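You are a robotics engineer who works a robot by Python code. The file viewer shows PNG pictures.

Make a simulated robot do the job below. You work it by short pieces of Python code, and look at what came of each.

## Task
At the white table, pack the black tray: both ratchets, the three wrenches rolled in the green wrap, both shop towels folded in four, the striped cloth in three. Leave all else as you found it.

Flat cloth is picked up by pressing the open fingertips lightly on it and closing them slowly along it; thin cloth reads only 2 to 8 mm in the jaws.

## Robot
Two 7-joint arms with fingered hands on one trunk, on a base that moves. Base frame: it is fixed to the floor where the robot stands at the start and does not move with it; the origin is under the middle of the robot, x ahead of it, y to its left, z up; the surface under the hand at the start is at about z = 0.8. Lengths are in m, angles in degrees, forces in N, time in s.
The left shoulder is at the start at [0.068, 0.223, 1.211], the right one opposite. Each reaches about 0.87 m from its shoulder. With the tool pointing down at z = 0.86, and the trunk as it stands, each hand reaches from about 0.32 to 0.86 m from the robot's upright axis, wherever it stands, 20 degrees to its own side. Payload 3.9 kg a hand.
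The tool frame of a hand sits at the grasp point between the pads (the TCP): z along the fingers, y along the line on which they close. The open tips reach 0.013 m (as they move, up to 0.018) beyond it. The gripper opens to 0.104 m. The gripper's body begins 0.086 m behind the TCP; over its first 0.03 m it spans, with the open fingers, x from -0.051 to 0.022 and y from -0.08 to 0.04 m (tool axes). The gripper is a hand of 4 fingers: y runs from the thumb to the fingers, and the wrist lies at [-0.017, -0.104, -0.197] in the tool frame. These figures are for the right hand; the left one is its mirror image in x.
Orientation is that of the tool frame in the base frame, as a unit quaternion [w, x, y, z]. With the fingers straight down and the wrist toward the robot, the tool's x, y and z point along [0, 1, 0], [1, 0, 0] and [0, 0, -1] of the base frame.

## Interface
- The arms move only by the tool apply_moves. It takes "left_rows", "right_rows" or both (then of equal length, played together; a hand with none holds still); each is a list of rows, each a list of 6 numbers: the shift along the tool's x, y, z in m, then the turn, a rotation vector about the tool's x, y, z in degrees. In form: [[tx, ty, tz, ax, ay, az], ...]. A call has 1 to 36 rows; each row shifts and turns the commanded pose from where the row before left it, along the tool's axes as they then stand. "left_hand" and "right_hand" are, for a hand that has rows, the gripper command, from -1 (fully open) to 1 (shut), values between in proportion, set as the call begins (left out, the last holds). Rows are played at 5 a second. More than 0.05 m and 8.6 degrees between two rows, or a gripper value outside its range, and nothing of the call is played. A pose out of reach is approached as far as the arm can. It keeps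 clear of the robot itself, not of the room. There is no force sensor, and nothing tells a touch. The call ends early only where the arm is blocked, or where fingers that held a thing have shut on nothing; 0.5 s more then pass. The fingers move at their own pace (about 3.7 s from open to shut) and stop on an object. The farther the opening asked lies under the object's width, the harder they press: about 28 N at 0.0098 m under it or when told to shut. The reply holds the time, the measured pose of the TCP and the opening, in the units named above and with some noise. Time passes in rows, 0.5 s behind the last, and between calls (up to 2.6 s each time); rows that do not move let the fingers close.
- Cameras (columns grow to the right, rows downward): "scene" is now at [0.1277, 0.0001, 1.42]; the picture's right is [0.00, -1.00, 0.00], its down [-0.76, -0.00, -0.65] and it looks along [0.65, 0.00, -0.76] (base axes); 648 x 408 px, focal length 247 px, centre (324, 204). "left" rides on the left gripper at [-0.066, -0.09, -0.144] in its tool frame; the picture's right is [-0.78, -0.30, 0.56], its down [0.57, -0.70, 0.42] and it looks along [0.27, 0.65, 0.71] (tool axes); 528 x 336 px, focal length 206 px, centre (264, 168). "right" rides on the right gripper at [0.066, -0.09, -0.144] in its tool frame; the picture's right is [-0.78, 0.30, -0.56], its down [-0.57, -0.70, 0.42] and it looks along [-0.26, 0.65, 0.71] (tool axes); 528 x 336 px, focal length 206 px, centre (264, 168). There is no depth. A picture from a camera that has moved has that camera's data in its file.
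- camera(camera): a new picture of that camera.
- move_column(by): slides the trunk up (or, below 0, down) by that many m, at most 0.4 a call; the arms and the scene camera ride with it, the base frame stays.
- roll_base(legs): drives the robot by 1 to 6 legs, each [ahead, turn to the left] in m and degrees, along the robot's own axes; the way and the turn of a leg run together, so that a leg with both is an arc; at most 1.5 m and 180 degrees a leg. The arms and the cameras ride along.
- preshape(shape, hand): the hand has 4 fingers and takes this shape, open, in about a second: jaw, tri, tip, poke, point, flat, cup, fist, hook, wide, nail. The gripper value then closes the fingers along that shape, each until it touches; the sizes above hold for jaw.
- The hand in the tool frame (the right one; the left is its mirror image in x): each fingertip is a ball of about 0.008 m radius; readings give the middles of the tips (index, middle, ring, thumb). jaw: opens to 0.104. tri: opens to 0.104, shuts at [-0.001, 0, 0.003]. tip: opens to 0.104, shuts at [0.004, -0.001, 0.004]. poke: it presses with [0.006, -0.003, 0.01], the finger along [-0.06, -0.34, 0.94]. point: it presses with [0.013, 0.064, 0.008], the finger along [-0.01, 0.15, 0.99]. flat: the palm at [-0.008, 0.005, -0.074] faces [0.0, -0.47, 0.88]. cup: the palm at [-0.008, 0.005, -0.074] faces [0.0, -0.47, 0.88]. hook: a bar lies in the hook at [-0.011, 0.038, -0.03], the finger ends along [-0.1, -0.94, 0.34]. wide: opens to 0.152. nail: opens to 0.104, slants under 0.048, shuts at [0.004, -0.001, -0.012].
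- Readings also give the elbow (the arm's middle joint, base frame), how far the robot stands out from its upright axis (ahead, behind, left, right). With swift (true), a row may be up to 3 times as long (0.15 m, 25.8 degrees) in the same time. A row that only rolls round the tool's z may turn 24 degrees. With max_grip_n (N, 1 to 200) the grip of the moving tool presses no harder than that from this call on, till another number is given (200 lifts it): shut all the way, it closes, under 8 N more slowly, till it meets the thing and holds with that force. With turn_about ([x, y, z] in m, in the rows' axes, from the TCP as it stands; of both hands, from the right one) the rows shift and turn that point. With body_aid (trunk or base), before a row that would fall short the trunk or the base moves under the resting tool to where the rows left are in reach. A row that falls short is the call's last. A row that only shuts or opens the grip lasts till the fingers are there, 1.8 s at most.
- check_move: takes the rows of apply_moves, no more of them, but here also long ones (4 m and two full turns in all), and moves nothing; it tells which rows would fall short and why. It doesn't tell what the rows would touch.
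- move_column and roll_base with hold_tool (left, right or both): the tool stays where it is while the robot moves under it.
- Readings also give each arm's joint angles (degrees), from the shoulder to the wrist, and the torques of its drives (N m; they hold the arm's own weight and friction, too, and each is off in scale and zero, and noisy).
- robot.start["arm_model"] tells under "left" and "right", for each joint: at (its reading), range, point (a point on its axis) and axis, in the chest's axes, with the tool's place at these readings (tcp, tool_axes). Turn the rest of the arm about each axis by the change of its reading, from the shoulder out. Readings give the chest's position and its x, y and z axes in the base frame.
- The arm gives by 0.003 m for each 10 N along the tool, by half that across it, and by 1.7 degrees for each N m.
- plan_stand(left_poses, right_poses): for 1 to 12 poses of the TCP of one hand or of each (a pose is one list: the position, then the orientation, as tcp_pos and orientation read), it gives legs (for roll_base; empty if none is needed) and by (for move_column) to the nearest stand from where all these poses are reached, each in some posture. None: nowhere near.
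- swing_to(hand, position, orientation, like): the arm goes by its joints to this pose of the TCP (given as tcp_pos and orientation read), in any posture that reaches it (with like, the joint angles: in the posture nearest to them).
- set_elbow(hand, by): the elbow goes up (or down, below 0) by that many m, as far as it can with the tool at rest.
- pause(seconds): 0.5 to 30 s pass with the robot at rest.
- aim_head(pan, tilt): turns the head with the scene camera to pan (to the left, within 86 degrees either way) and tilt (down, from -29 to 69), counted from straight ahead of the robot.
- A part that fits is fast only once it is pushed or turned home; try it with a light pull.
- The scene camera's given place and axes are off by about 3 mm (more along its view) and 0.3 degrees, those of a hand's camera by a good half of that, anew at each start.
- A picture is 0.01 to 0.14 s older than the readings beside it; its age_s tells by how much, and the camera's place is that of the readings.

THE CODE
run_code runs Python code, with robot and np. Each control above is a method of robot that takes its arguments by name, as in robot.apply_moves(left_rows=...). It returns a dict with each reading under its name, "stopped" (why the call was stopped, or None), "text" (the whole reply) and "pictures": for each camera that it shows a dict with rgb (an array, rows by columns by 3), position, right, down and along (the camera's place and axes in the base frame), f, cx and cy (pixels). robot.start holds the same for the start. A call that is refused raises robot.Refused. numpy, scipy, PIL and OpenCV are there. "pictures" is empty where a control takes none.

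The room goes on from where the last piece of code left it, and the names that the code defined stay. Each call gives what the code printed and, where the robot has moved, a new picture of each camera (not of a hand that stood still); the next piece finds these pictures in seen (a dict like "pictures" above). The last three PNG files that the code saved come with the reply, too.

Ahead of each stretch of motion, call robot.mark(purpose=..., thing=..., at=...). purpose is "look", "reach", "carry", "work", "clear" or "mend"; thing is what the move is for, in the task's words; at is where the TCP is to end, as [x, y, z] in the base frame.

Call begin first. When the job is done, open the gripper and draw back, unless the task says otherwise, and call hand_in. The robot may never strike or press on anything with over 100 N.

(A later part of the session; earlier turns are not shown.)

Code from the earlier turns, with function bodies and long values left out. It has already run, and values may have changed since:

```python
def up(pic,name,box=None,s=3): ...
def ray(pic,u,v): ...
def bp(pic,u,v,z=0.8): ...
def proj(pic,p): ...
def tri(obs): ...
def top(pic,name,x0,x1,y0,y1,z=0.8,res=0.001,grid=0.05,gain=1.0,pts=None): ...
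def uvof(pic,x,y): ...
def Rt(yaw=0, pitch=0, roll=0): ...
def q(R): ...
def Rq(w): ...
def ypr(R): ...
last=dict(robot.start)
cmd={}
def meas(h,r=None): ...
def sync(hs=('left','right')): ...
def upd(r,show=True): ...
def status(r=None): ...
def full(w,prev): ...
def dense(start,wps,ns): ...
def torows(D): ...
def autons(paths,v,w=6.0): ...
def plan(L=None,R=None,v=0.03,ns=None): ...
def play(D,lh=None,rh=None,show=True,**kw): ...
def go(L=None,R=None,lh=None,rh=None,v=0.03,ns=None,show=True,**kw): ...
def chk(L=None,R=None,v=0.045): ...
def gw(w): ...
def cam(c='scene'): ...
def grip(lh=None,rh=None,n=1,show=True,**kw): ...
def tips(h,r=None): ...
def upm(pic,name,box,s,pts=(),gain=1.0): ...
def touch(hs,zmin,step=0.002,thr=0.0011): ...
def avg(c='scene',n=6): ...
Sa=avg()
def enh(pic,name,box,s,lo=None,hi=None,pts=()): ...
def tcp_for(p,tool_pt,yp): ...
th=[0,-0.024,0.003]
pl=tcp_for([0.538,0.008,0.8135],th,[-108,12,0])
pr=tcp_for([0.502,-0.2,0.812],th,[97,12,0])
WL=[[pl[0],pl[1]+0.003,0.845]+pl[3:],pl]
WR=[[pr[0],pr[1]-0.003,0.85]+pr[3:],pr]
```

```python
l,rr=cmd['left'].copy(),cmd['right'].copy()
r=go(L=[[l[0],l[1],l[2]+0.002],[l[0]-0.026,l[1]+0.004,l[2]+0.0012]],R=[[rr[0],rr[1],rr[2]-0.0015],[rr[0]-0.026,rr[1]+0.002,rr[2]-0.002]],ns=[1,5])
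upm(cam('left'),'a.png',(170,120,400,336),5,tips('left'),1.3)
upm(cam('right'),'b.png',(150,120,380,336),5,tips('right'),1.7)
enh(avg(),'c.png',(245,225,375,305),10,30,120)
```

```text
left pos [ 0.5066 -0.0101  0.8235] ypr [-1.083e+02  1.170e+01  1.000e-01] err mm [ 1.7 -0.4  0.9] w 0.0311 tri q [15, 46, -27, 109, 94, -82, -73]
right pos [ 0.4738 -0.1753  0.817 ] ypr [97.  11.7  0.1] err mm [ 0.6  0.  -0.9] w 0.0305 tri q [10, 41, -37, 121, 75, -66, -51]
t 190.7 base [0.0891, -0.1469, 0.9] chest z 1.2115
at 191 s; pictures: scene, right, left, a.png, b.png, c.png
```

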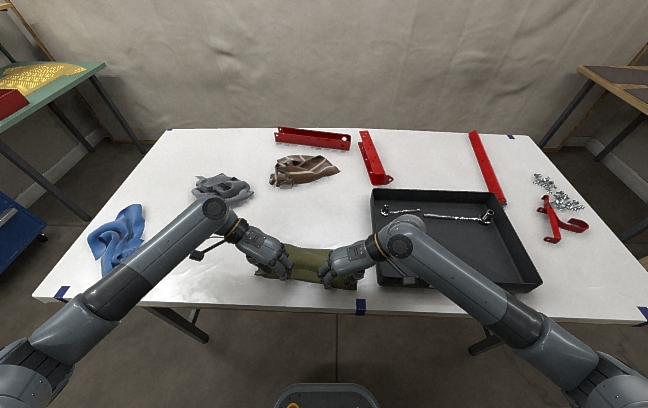

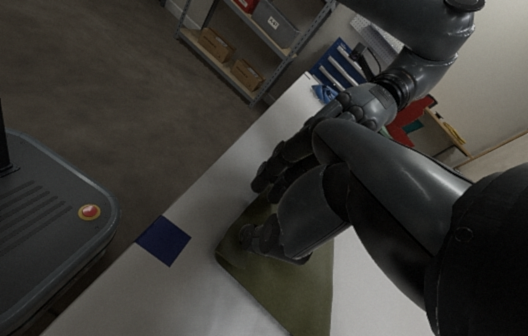

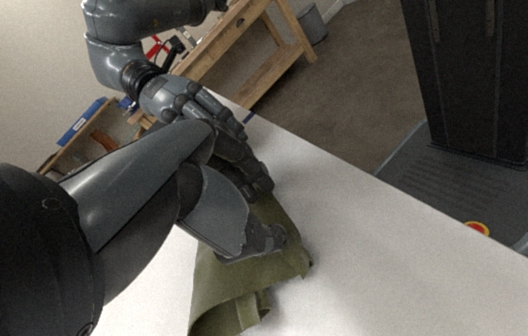

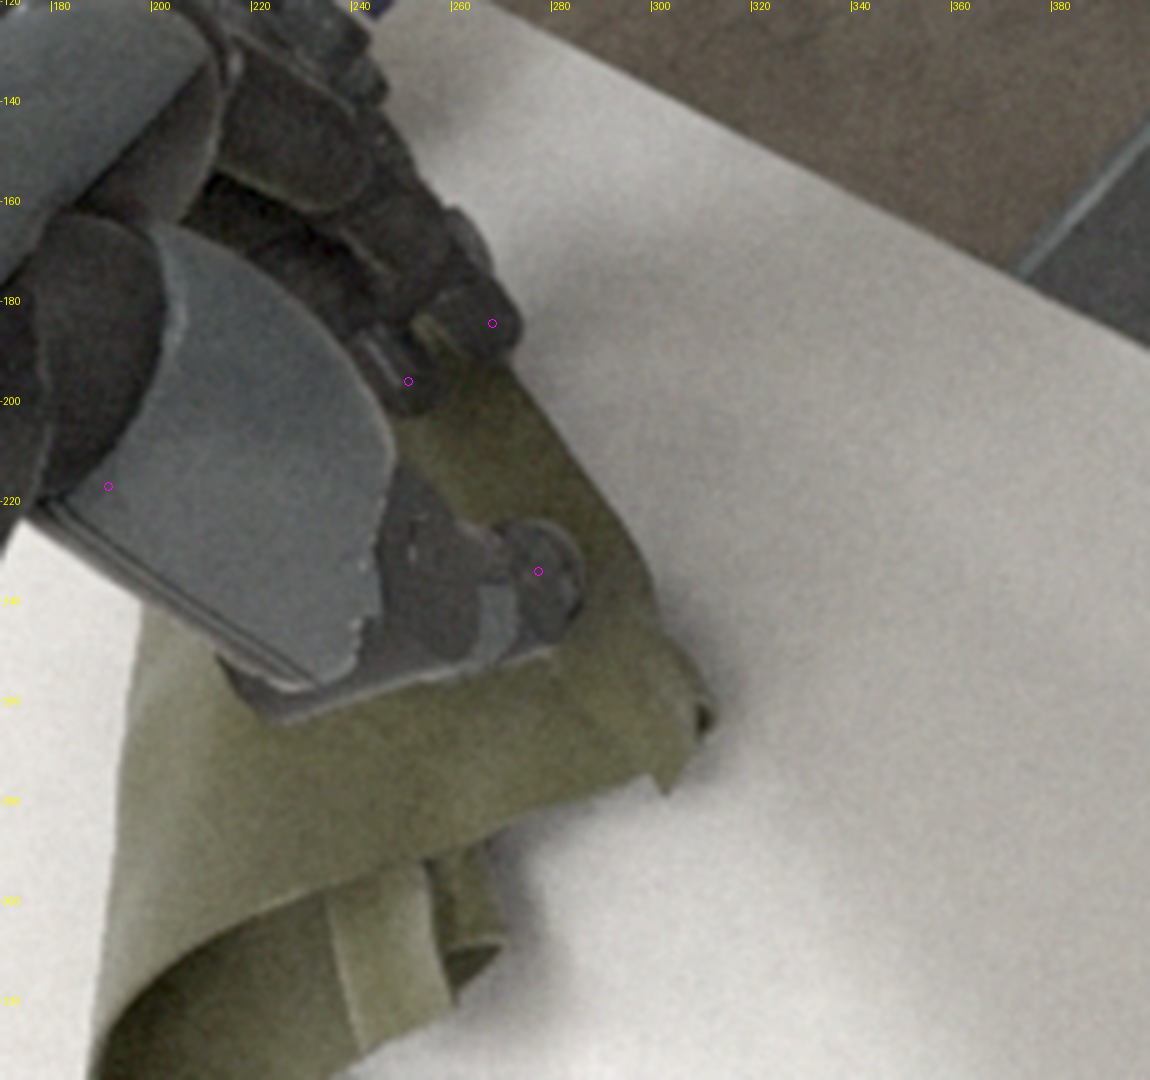

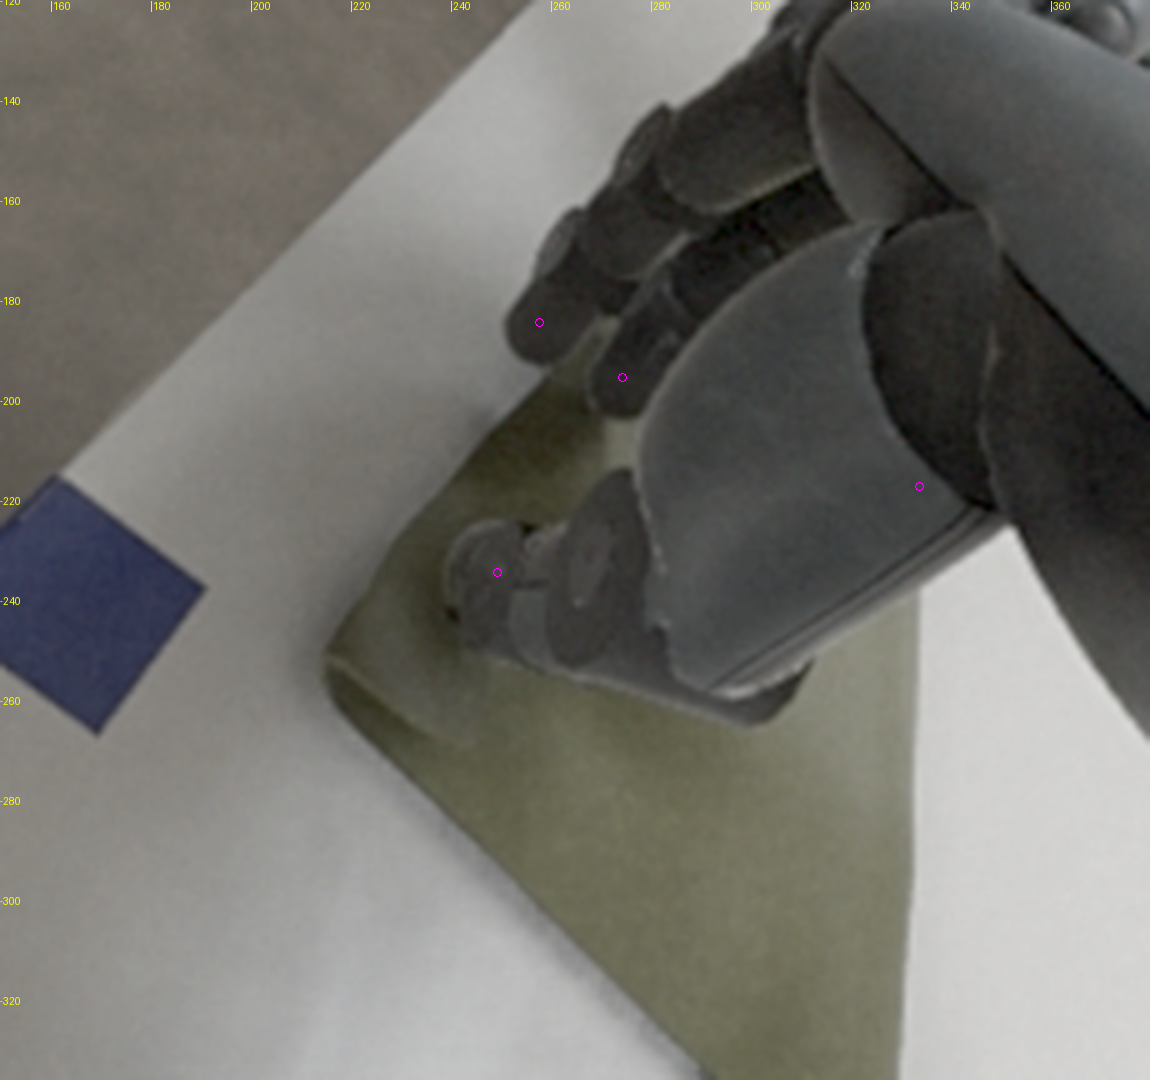

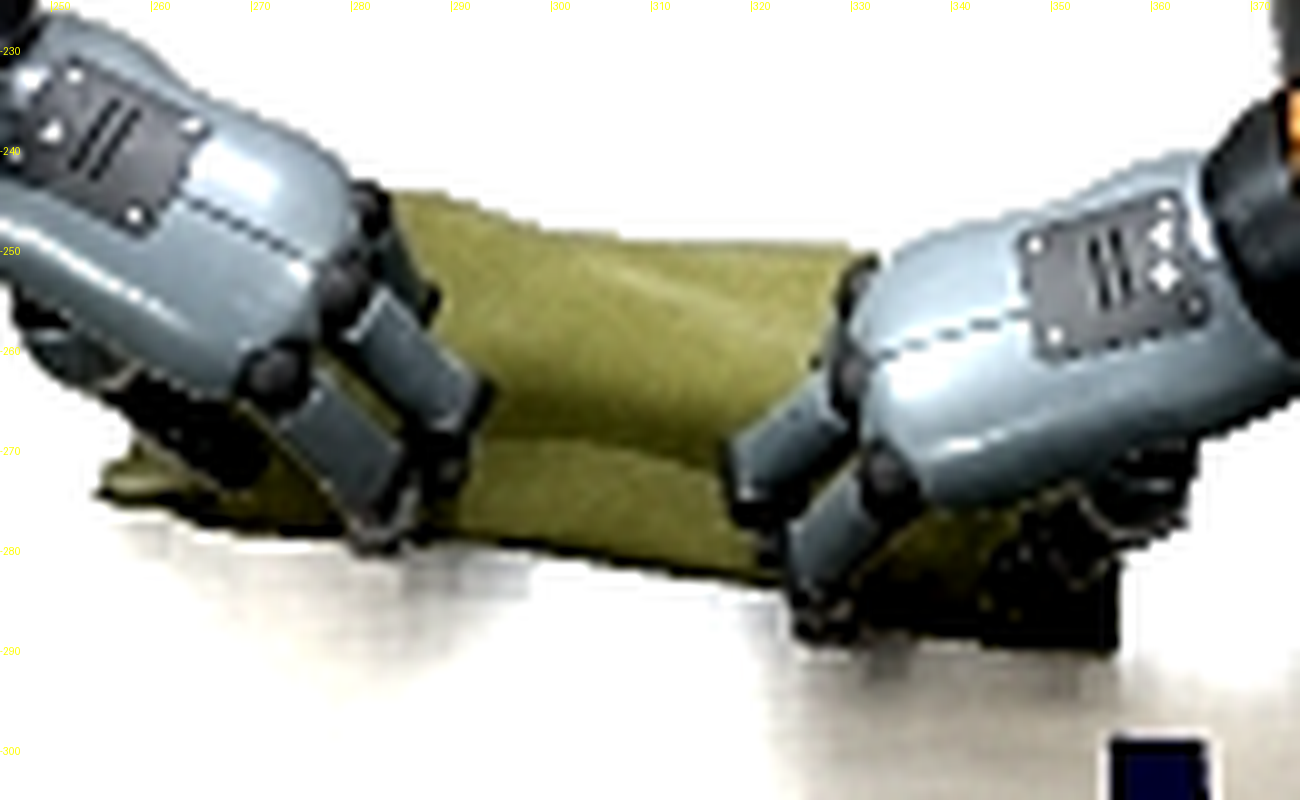

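```python
l,rr=cmd['left'].copy(),cmd['right'].copy()
r=go(L=[[l[0]-0.004,l[1],l[2]+0.0012],[l[0]-0.042,l[1]+0.004,l[2]+0.0004]],R=[[rr[0]-0.004,rr[1],rr[2]],[rr[0]-0.04,rr[1]+0.002,rr[2]-0.0005]],ns=[1,6])
upm(cam('left'),'a.png',(170,120,400,336),5,tips('left'),1.3)
upm(cam('right'),'b.png',(150,120,380,336),5,tips('right'),1.7)
enh(avg(),'c.png',(245,225,375,315),10,30,120)
```

```text
left pos [ 0.4644 -0.006   0.8226] ypr [-108.2   11.7    0. ] err mm [ 1.5 -0.3 -0.4] w 0.0297 tri q [7, 50, -25, 118, 94, -79, -72]
right pos [ 0.4338 -0.174   0.8175] ypr [97.  11.7  0.1] err mm [ 0.6 -0.7  0.1] w 0.028 tri q [4, 43, -38, 128, 71, -64, -48]
t 192.5 base [0.0891, -0.1469, 0.9] chest z 1.2114
at 193 s; pictures: scene, right, left, a.png, b.png, c.png
```

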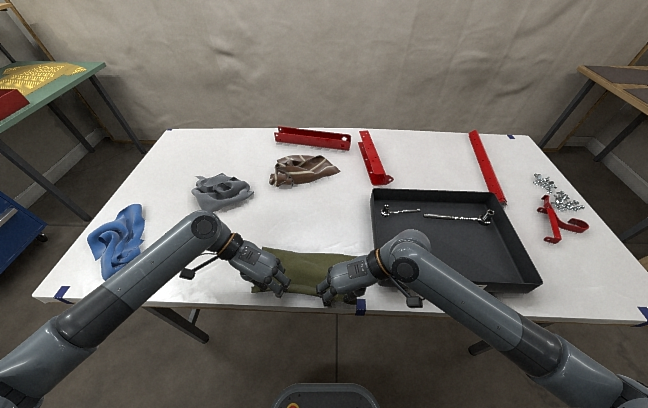

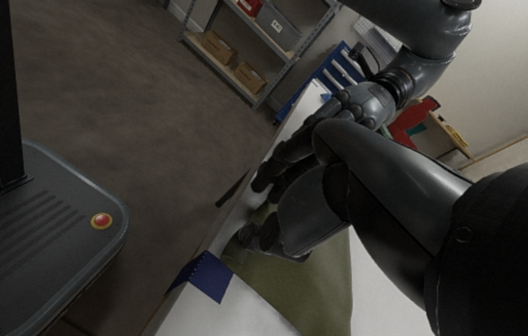

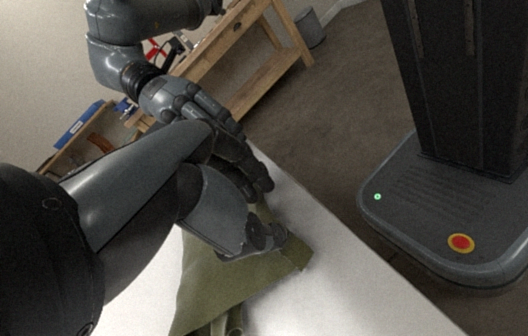

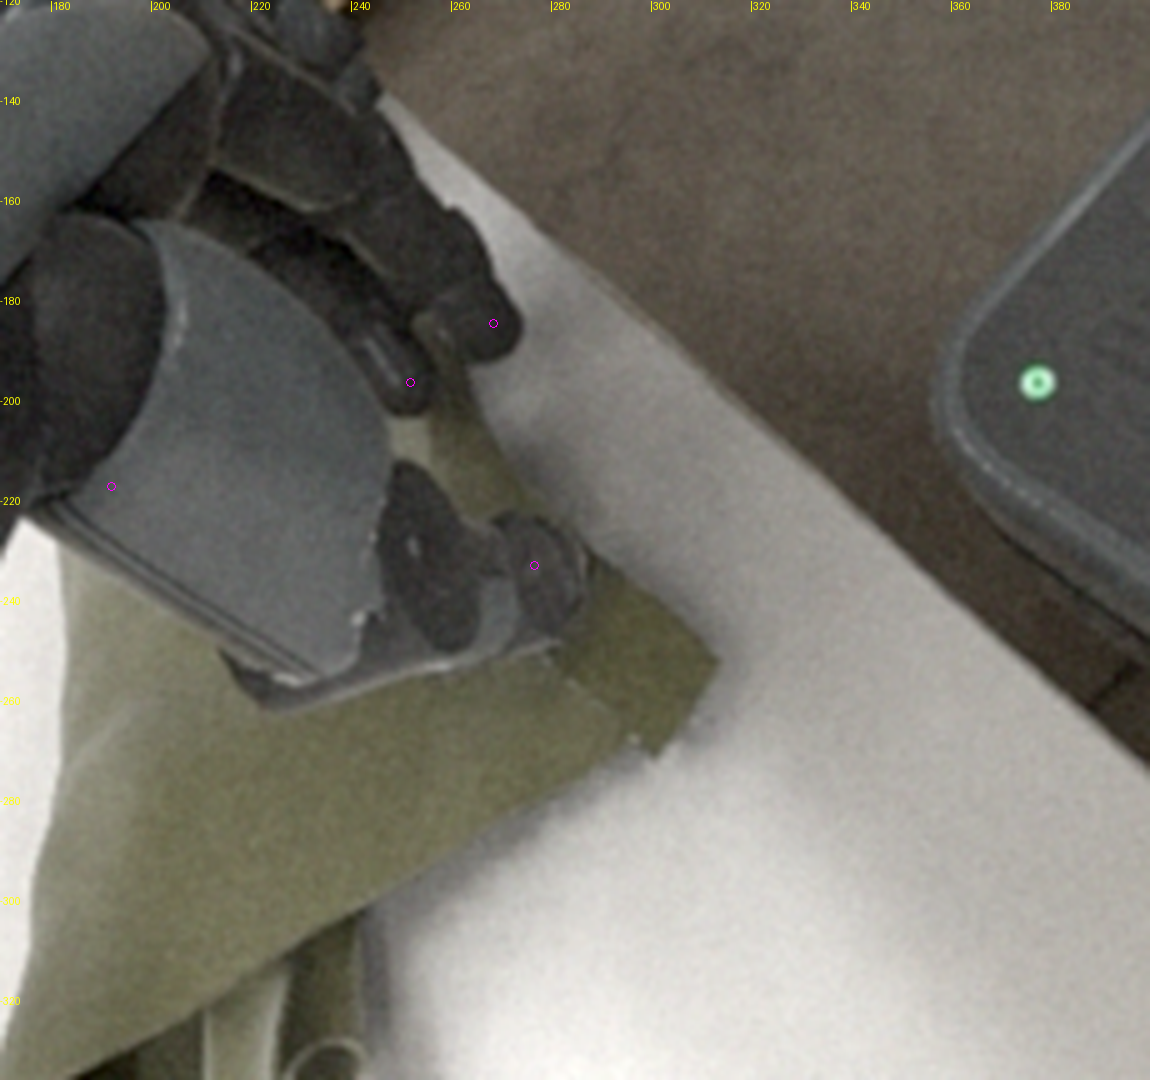

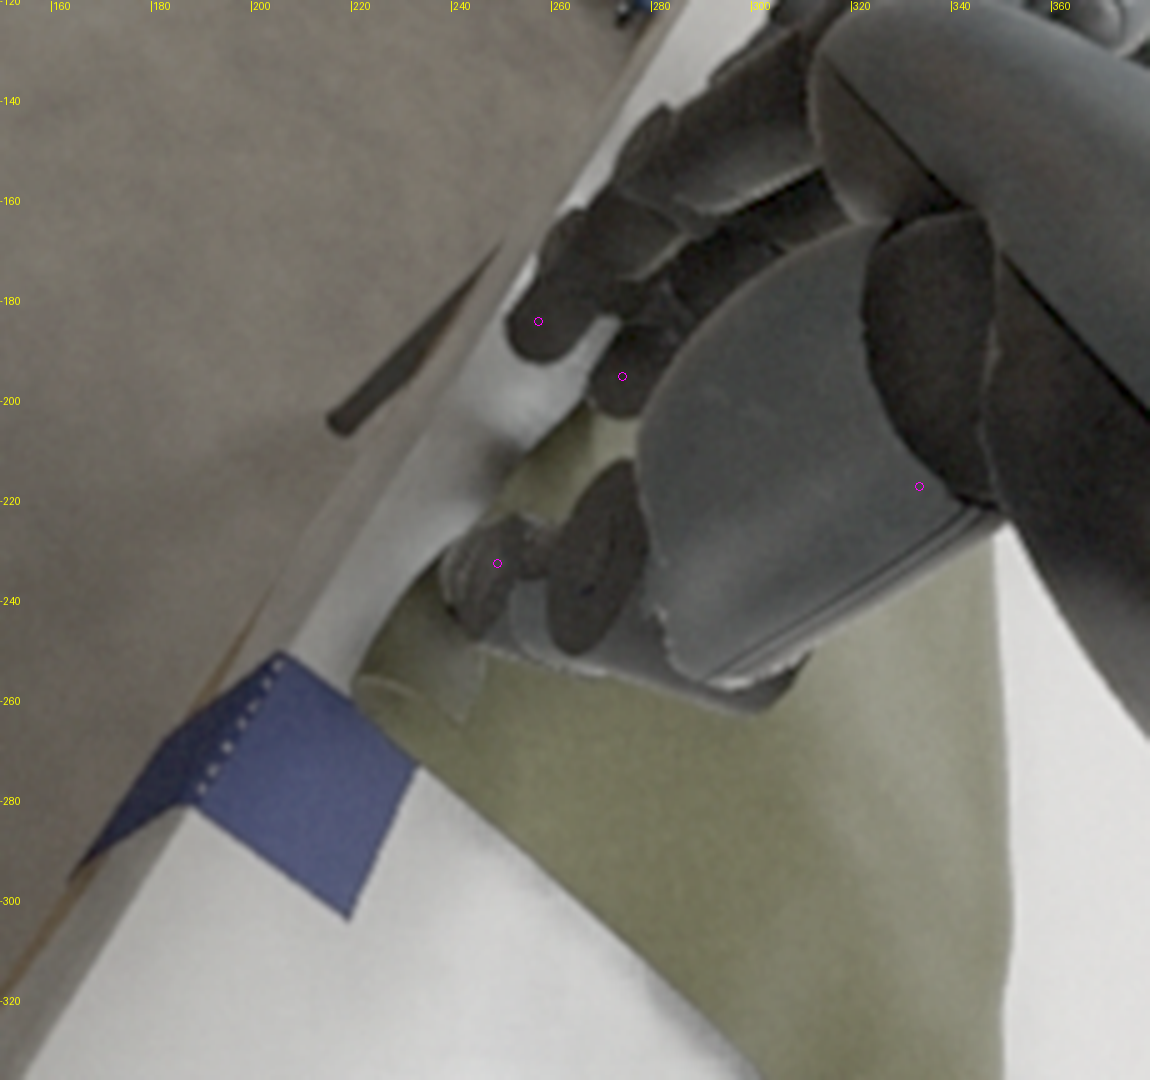

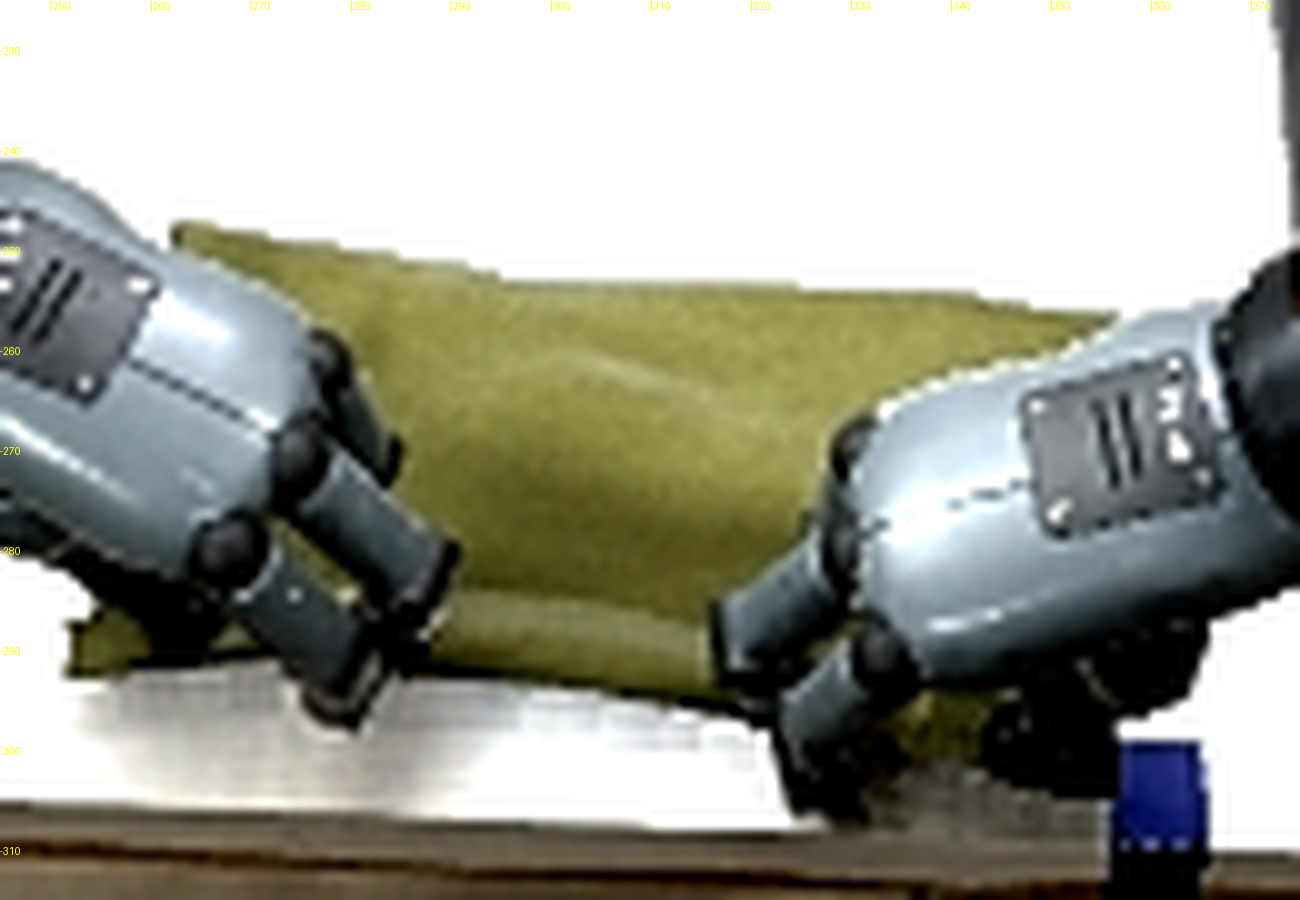

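```python
robot.mark(purpose='reach',thing='wrenches in the green wrap',at=[0.535,-0.008,0.815])
r=go(L=[[0.46,0.0,0.85,-100,8,0],[0.49,0.03,0.875,-65,3,0]],R=[[0.432,-0.178,0.848,90,8,0],[0.47,-0.215,0.89,58,3,0]],ns=[3,5],lh=gw(0.082),rh=gw(0.082),show=False)
Sb=avg()
r=go(L=[[0.535,-0.008,0.86,-10,0,0]],R=[[0.52,-0.178,0.86,0,0,0]],ns=[9])
top(Sb,'a.png',0.40,0.66,-0.3,0.12,z=0.808,res=0.0004,grid=0.02,gain=1.5)
top(avg('left',3),'b.png',0.42,0.64,-0.28,0.08,z=0.808,res=0.0003,grid=0.01,pts=tips('left'),gain=1.2)
top(avg('right',3),'c.png',0.42,0.64,-0.28,0.08,z=0.805,res=0.0003,grid=0.01,gain=1.7,pts=tips('right'))
```

```text
left pos [ 0.5362 -0.0075  0.8588] ypr [-10.1   0.2   0.1] err mm [ 1.2  0.5 -1.2] w 0.0843 tri q [-4, 30, -34, 131, 2, -78, 34]
right pos [ 0.5209 -0.1779  0.8586] ypr [ 0.1 -0.1  0.1] err mm [ 0.9  0.1 -1.4] w 0.0812 tri q [0, 13, -48, 123, -20, -88, 47]
t 197.3 base [0.0891, -0.1469, 0.9] chest z 1.2117
at 197 s; pictures: scene, right, left, a.png, b.png, c.png
```

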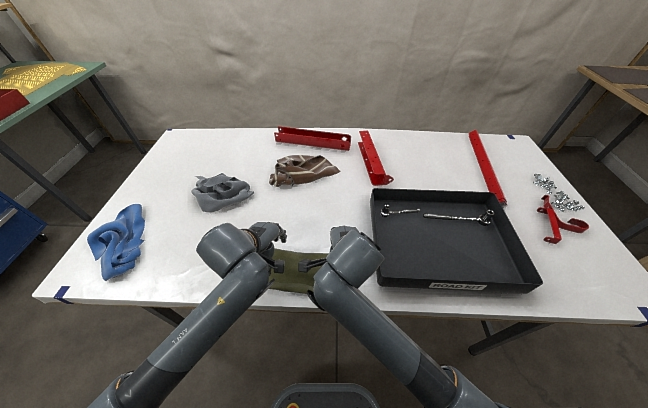

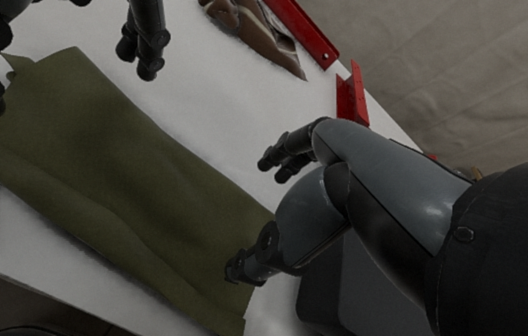

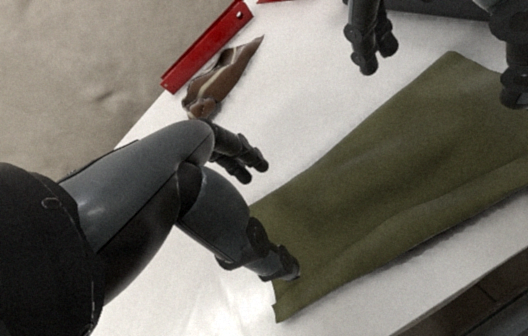

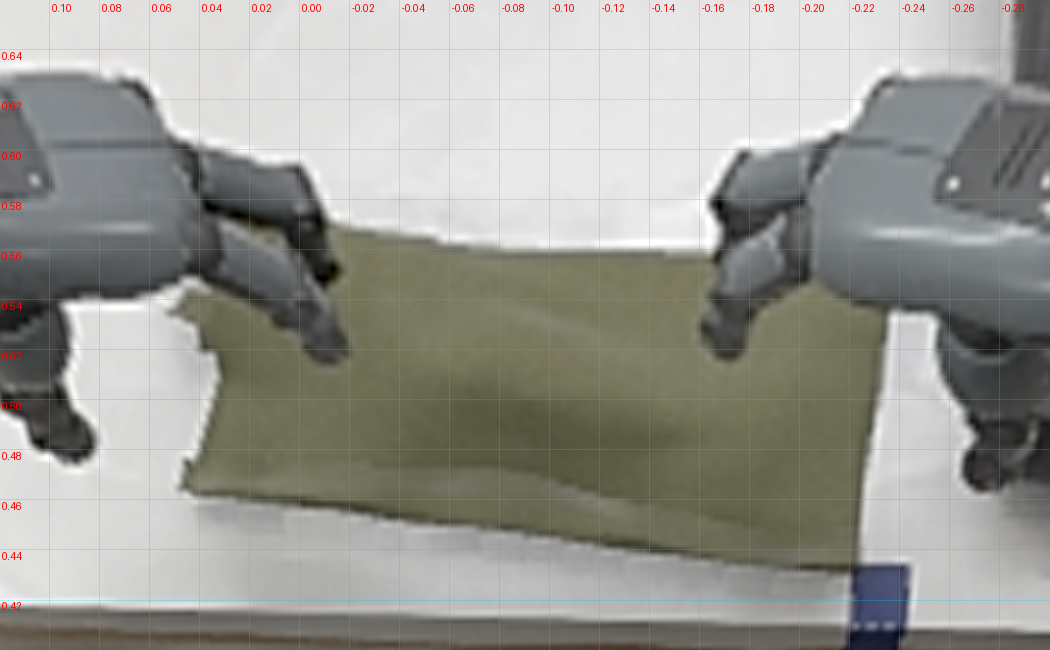

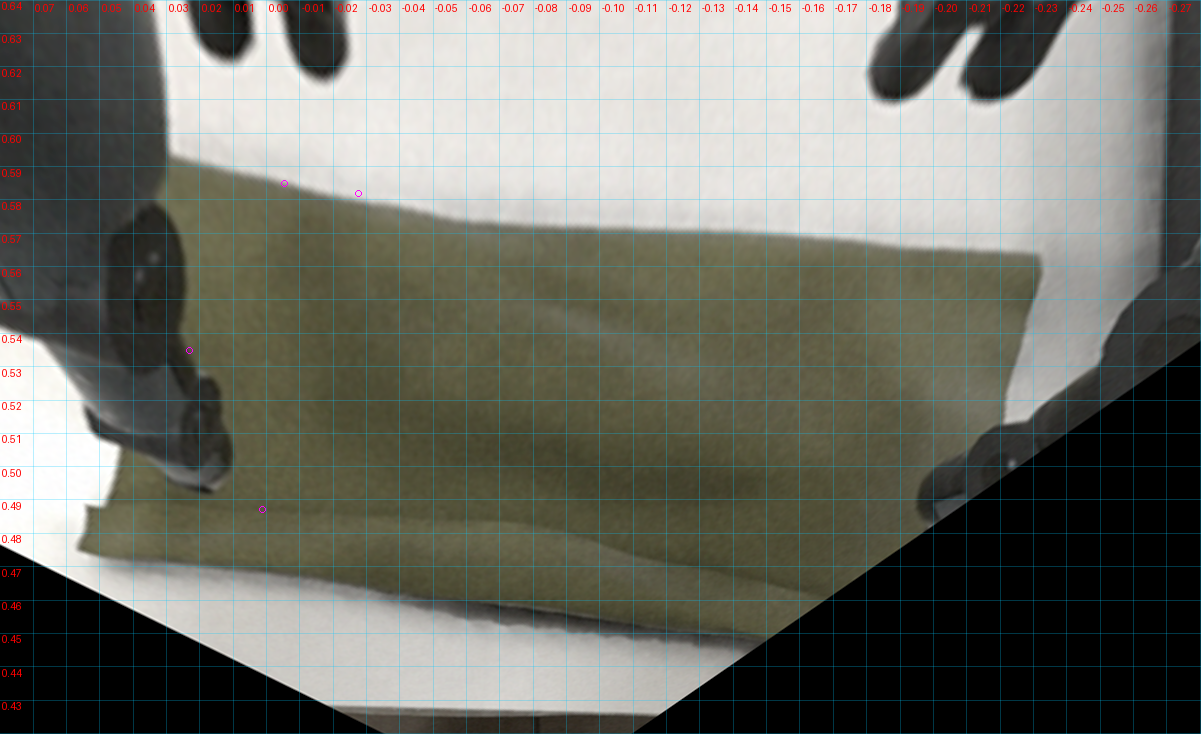

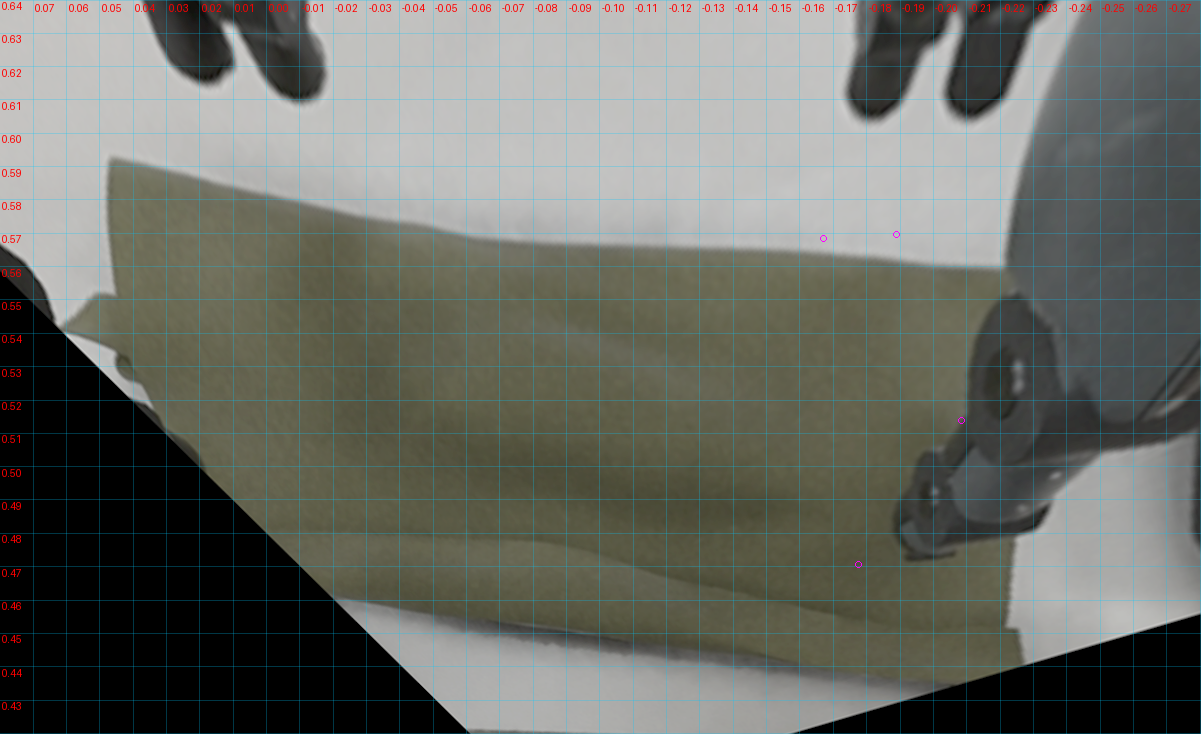

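```python
r=go(L=[[0.5445,-0.012,0.838,-10,0,0],[0.5445,-0.012,0.8115]],R=[[0.522,-0.178,0.836,-2,0,0],[0.522,-0.178,0.8085]],ns=[3,4])
print(tips('left'),tips('right'))
r=grip(lh=1,rh=1,n=10,max_grip_n=22)
print(last['left_fingertips'],last['right_fingertips'])
upm(avg('left',2),'a.png',(170,0,528,336),3.5,tips('left'),1.3)
upm(avg('right',2),'b.png',(0,0,360,336),3.5,tips('right'),1.8)
```

```text
left pos [ 0.545  -0.012   0.8137] ypr [-10.1   0.5   0. ] err mm [0.5 0.  2.2] w 0.084 tri q [-5, 28, -36, 123, 0, -70, 34]
right pos [ 0.5228 -0.1781  0.811 ] ypr [-1.9  0.6  0. ] err mm [ 0.8 -0.1  2.5] w 0.0809 tri q [-3, 14, -49, 116, -23, -80, 52]
t 199.3 base [0.0891, -0.1469, 0.9] chest z 1.2118
[[ 0.59061816 -0.03204086  0.80990036]
 [ 0.59387246 -0.00986746  0.80991124]
 [ 0.54344347  0.01881474  0.86776569]
 [ 0.49599899 -0.00323483  0.81097927]] [[ 0.57087783 -0.16892565  0.80784188]
 [ 0.5710352  -0.1909436   0.80744787]
 [ 0.5140632  -0.2082312   0.8648104 ]
 [ 0.4727841  -0.17600072  0.80703357]]
left pos [ 0.5451 -0.0149  0.8154] ypr [-10.1   0.5  -0.3] err mm [ 0.6 -2.9  3.9] w 0.0132 tri q [-5, 28, -36, 124, 0, -70, 34]
right pos [ 0.5232 -0.1758  0.8136] ypr [-1.6  0.4  0.4] err mm [1.2 2.2 5.1] w 0.0216 tri q [-3, 13, -49, 116, -22, -81, 52]
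t 204.8 base [0.0891, -0.1469, 0.9] chest z 1.2117
[[-0.0073, 0.0081, 0.0048], [0.0116, 0.015, 0.0031], [0.0298, -0.0049, -0.0639], [0.0009, -0.0229, 0.0036]] [[0.0085, 0.0161, 0.0026], [-0.0115, 0.0209, 0.0049], [-0.0299, -0.0044, -0.0653], [0.0014, -0.0165, 0.0016]]
at 205 s; pictures: scene, right, left, a.png, b.png
```

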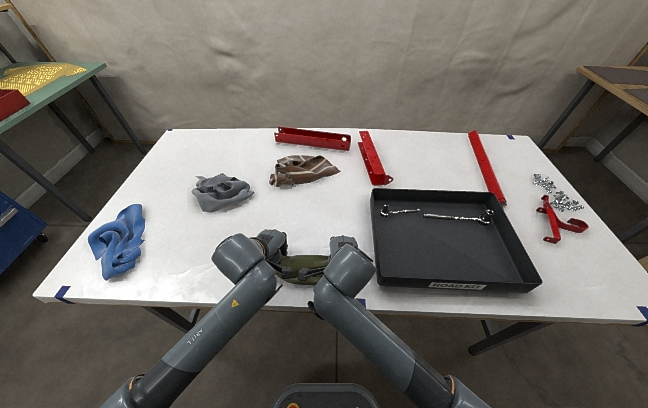

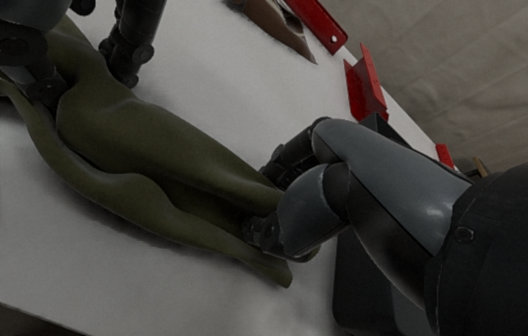

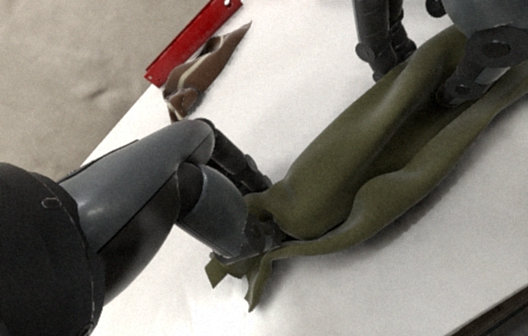

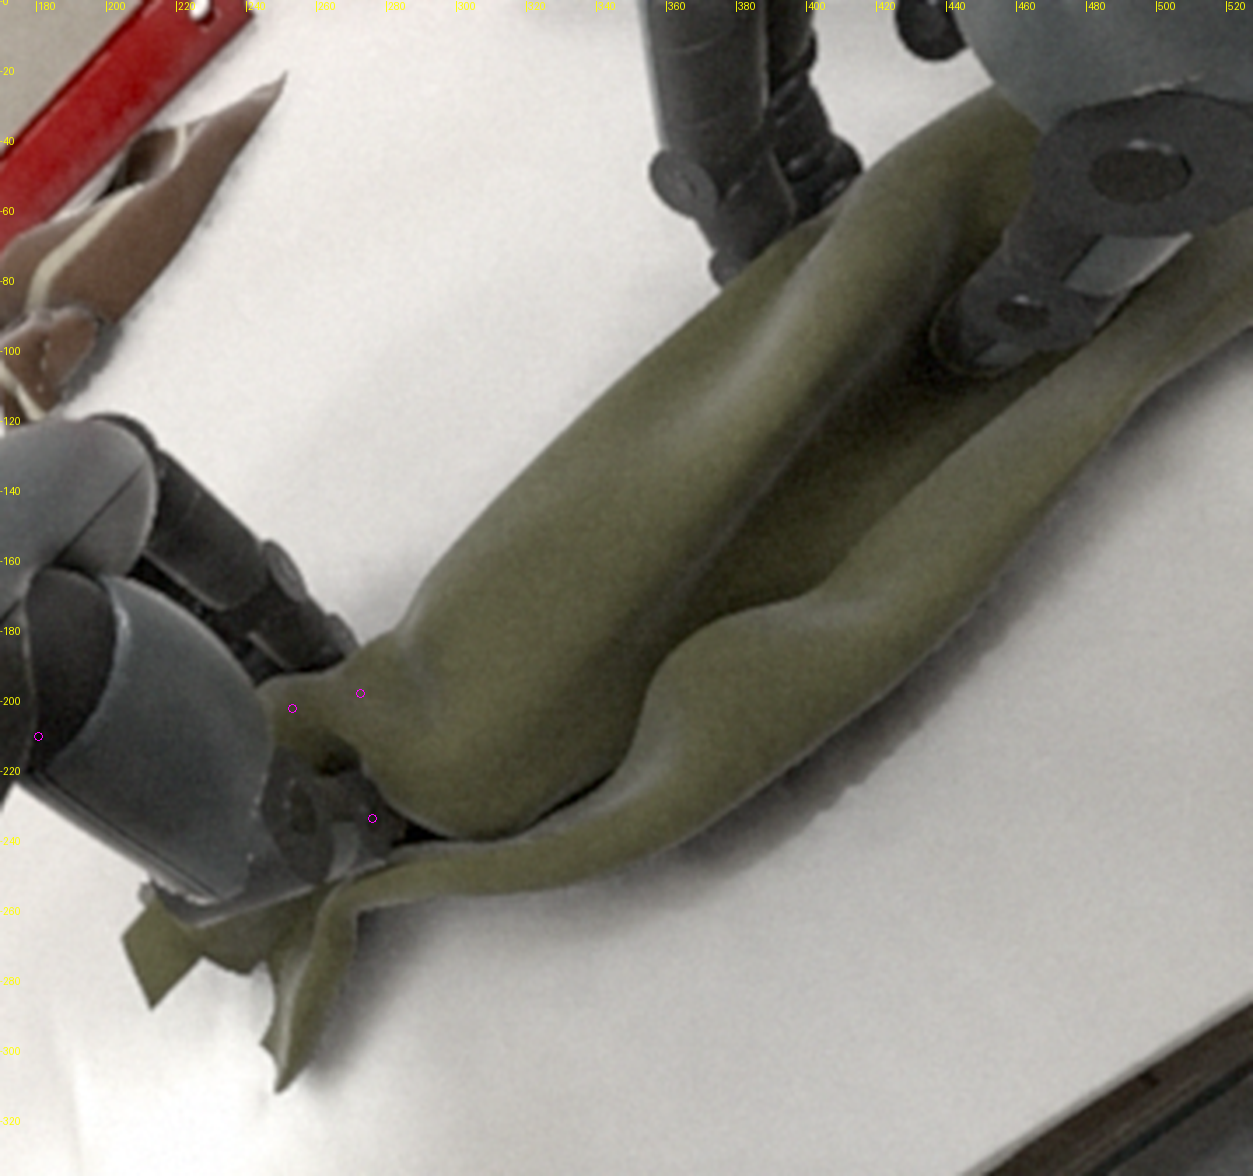

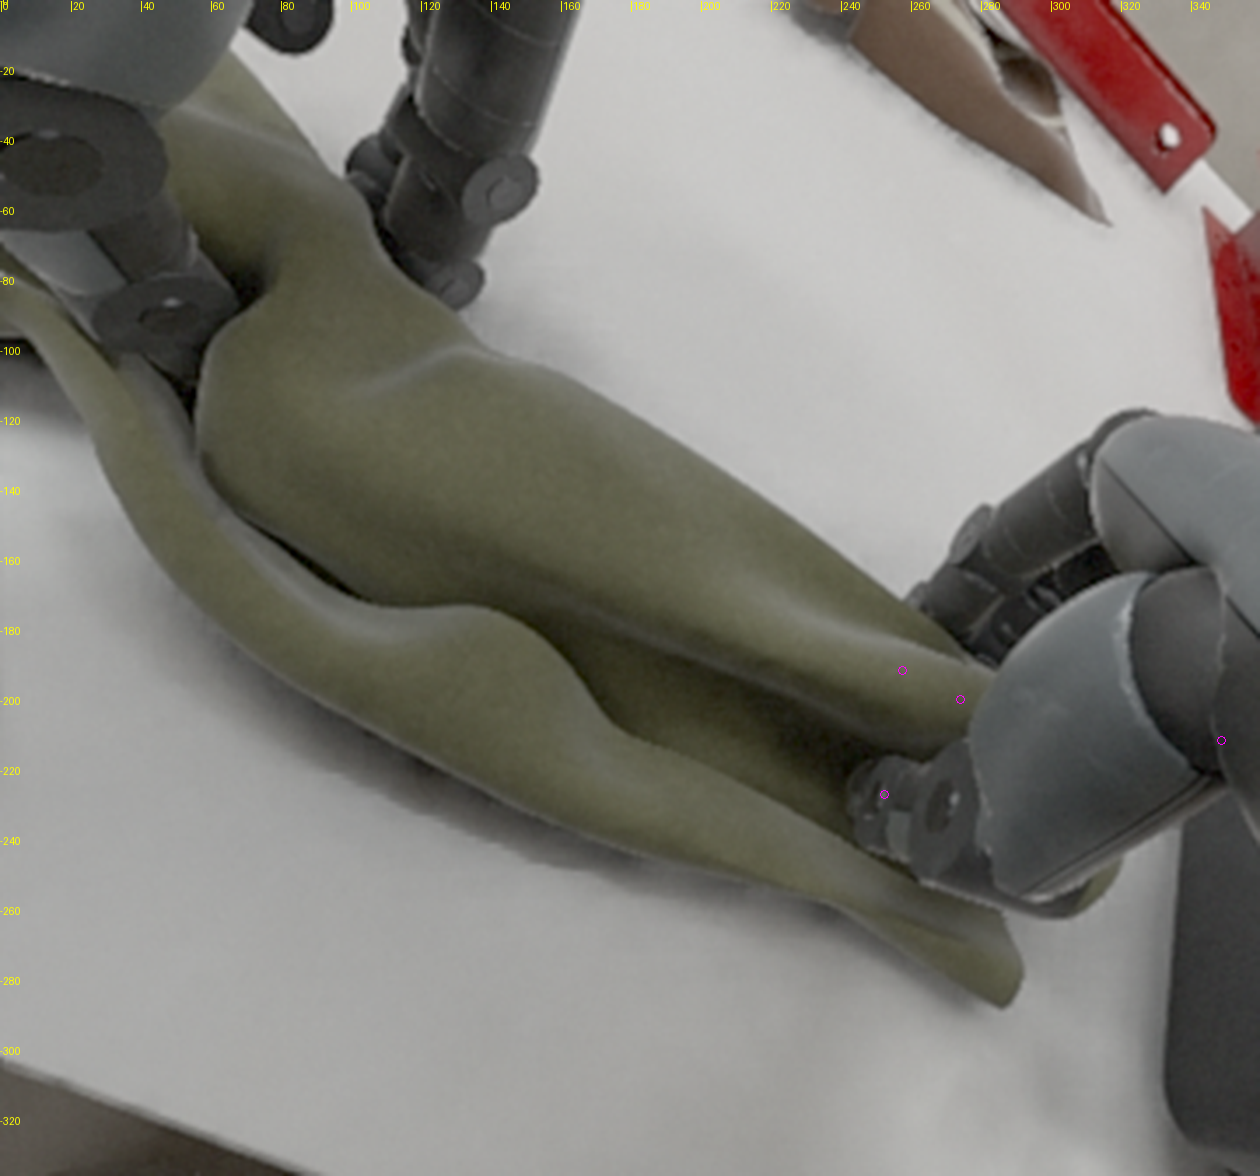

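```python
robot.mark(purpose='carry',thing='wrenches in the green wrap',at=[0.62,-0.40,0.825])
r=go(L=[[0.5465,-0.0155,0.836]],R=[[0.524,-0.175,0.832]],ns=[6])
print(last['left_fingertips'],last['right_fingertips'])
print(last['left_joint torques'],last['right_joint torques'])
upm(avg('left',2),'a.png',(170,0,528,336),3.5,tips('left'),1.3)
upm(avg('right',2),'b.png',(0,0,360,336),3.5,tips('right'),1.8)
```

```text
left pos [ 0.5475 -0.0161  0.833 ] ypr [-9.6 -0.1 -0.1] err mm [ 1.  -0.6 -3. ] w 0.0039 tri q [-3, 28, -35, 126, 1, -74, 34]
right pos [ 0.5239 -0.1742  0.8317] ypr [-1.6 -0.1  0.2] err mm [-0.1  0.8 -0.3] w 0.0078 tri q [-2, 12, -48, 118, -22, -84, 50]
t 206.8 base [0.0891, -0.1469, 0.9] chest z 1.2115
[[-0.0073, 0.0027, 0.0038], [0.0113, 0.002, -0.0008], [0.0298, -0.0049, -0.0639], [-0.0016, -0.0141, 0.0021]] [[0.0083, 0.0091, 0.0027], [-0.0107, 0.0089, 0.0022], [-0.0295, -0.0043, -0.0639], [0.0007, -0.0069, -0.0004]]
[7.33, 1.34, 3.24, 8.24, -1.33, 0.36, -0.35] [6.43, -2.7, 2.94, 6.5, -1.41, 0.36, 0.05]
at 207 s; pictures: scene, right, left, a.png, b.png
```

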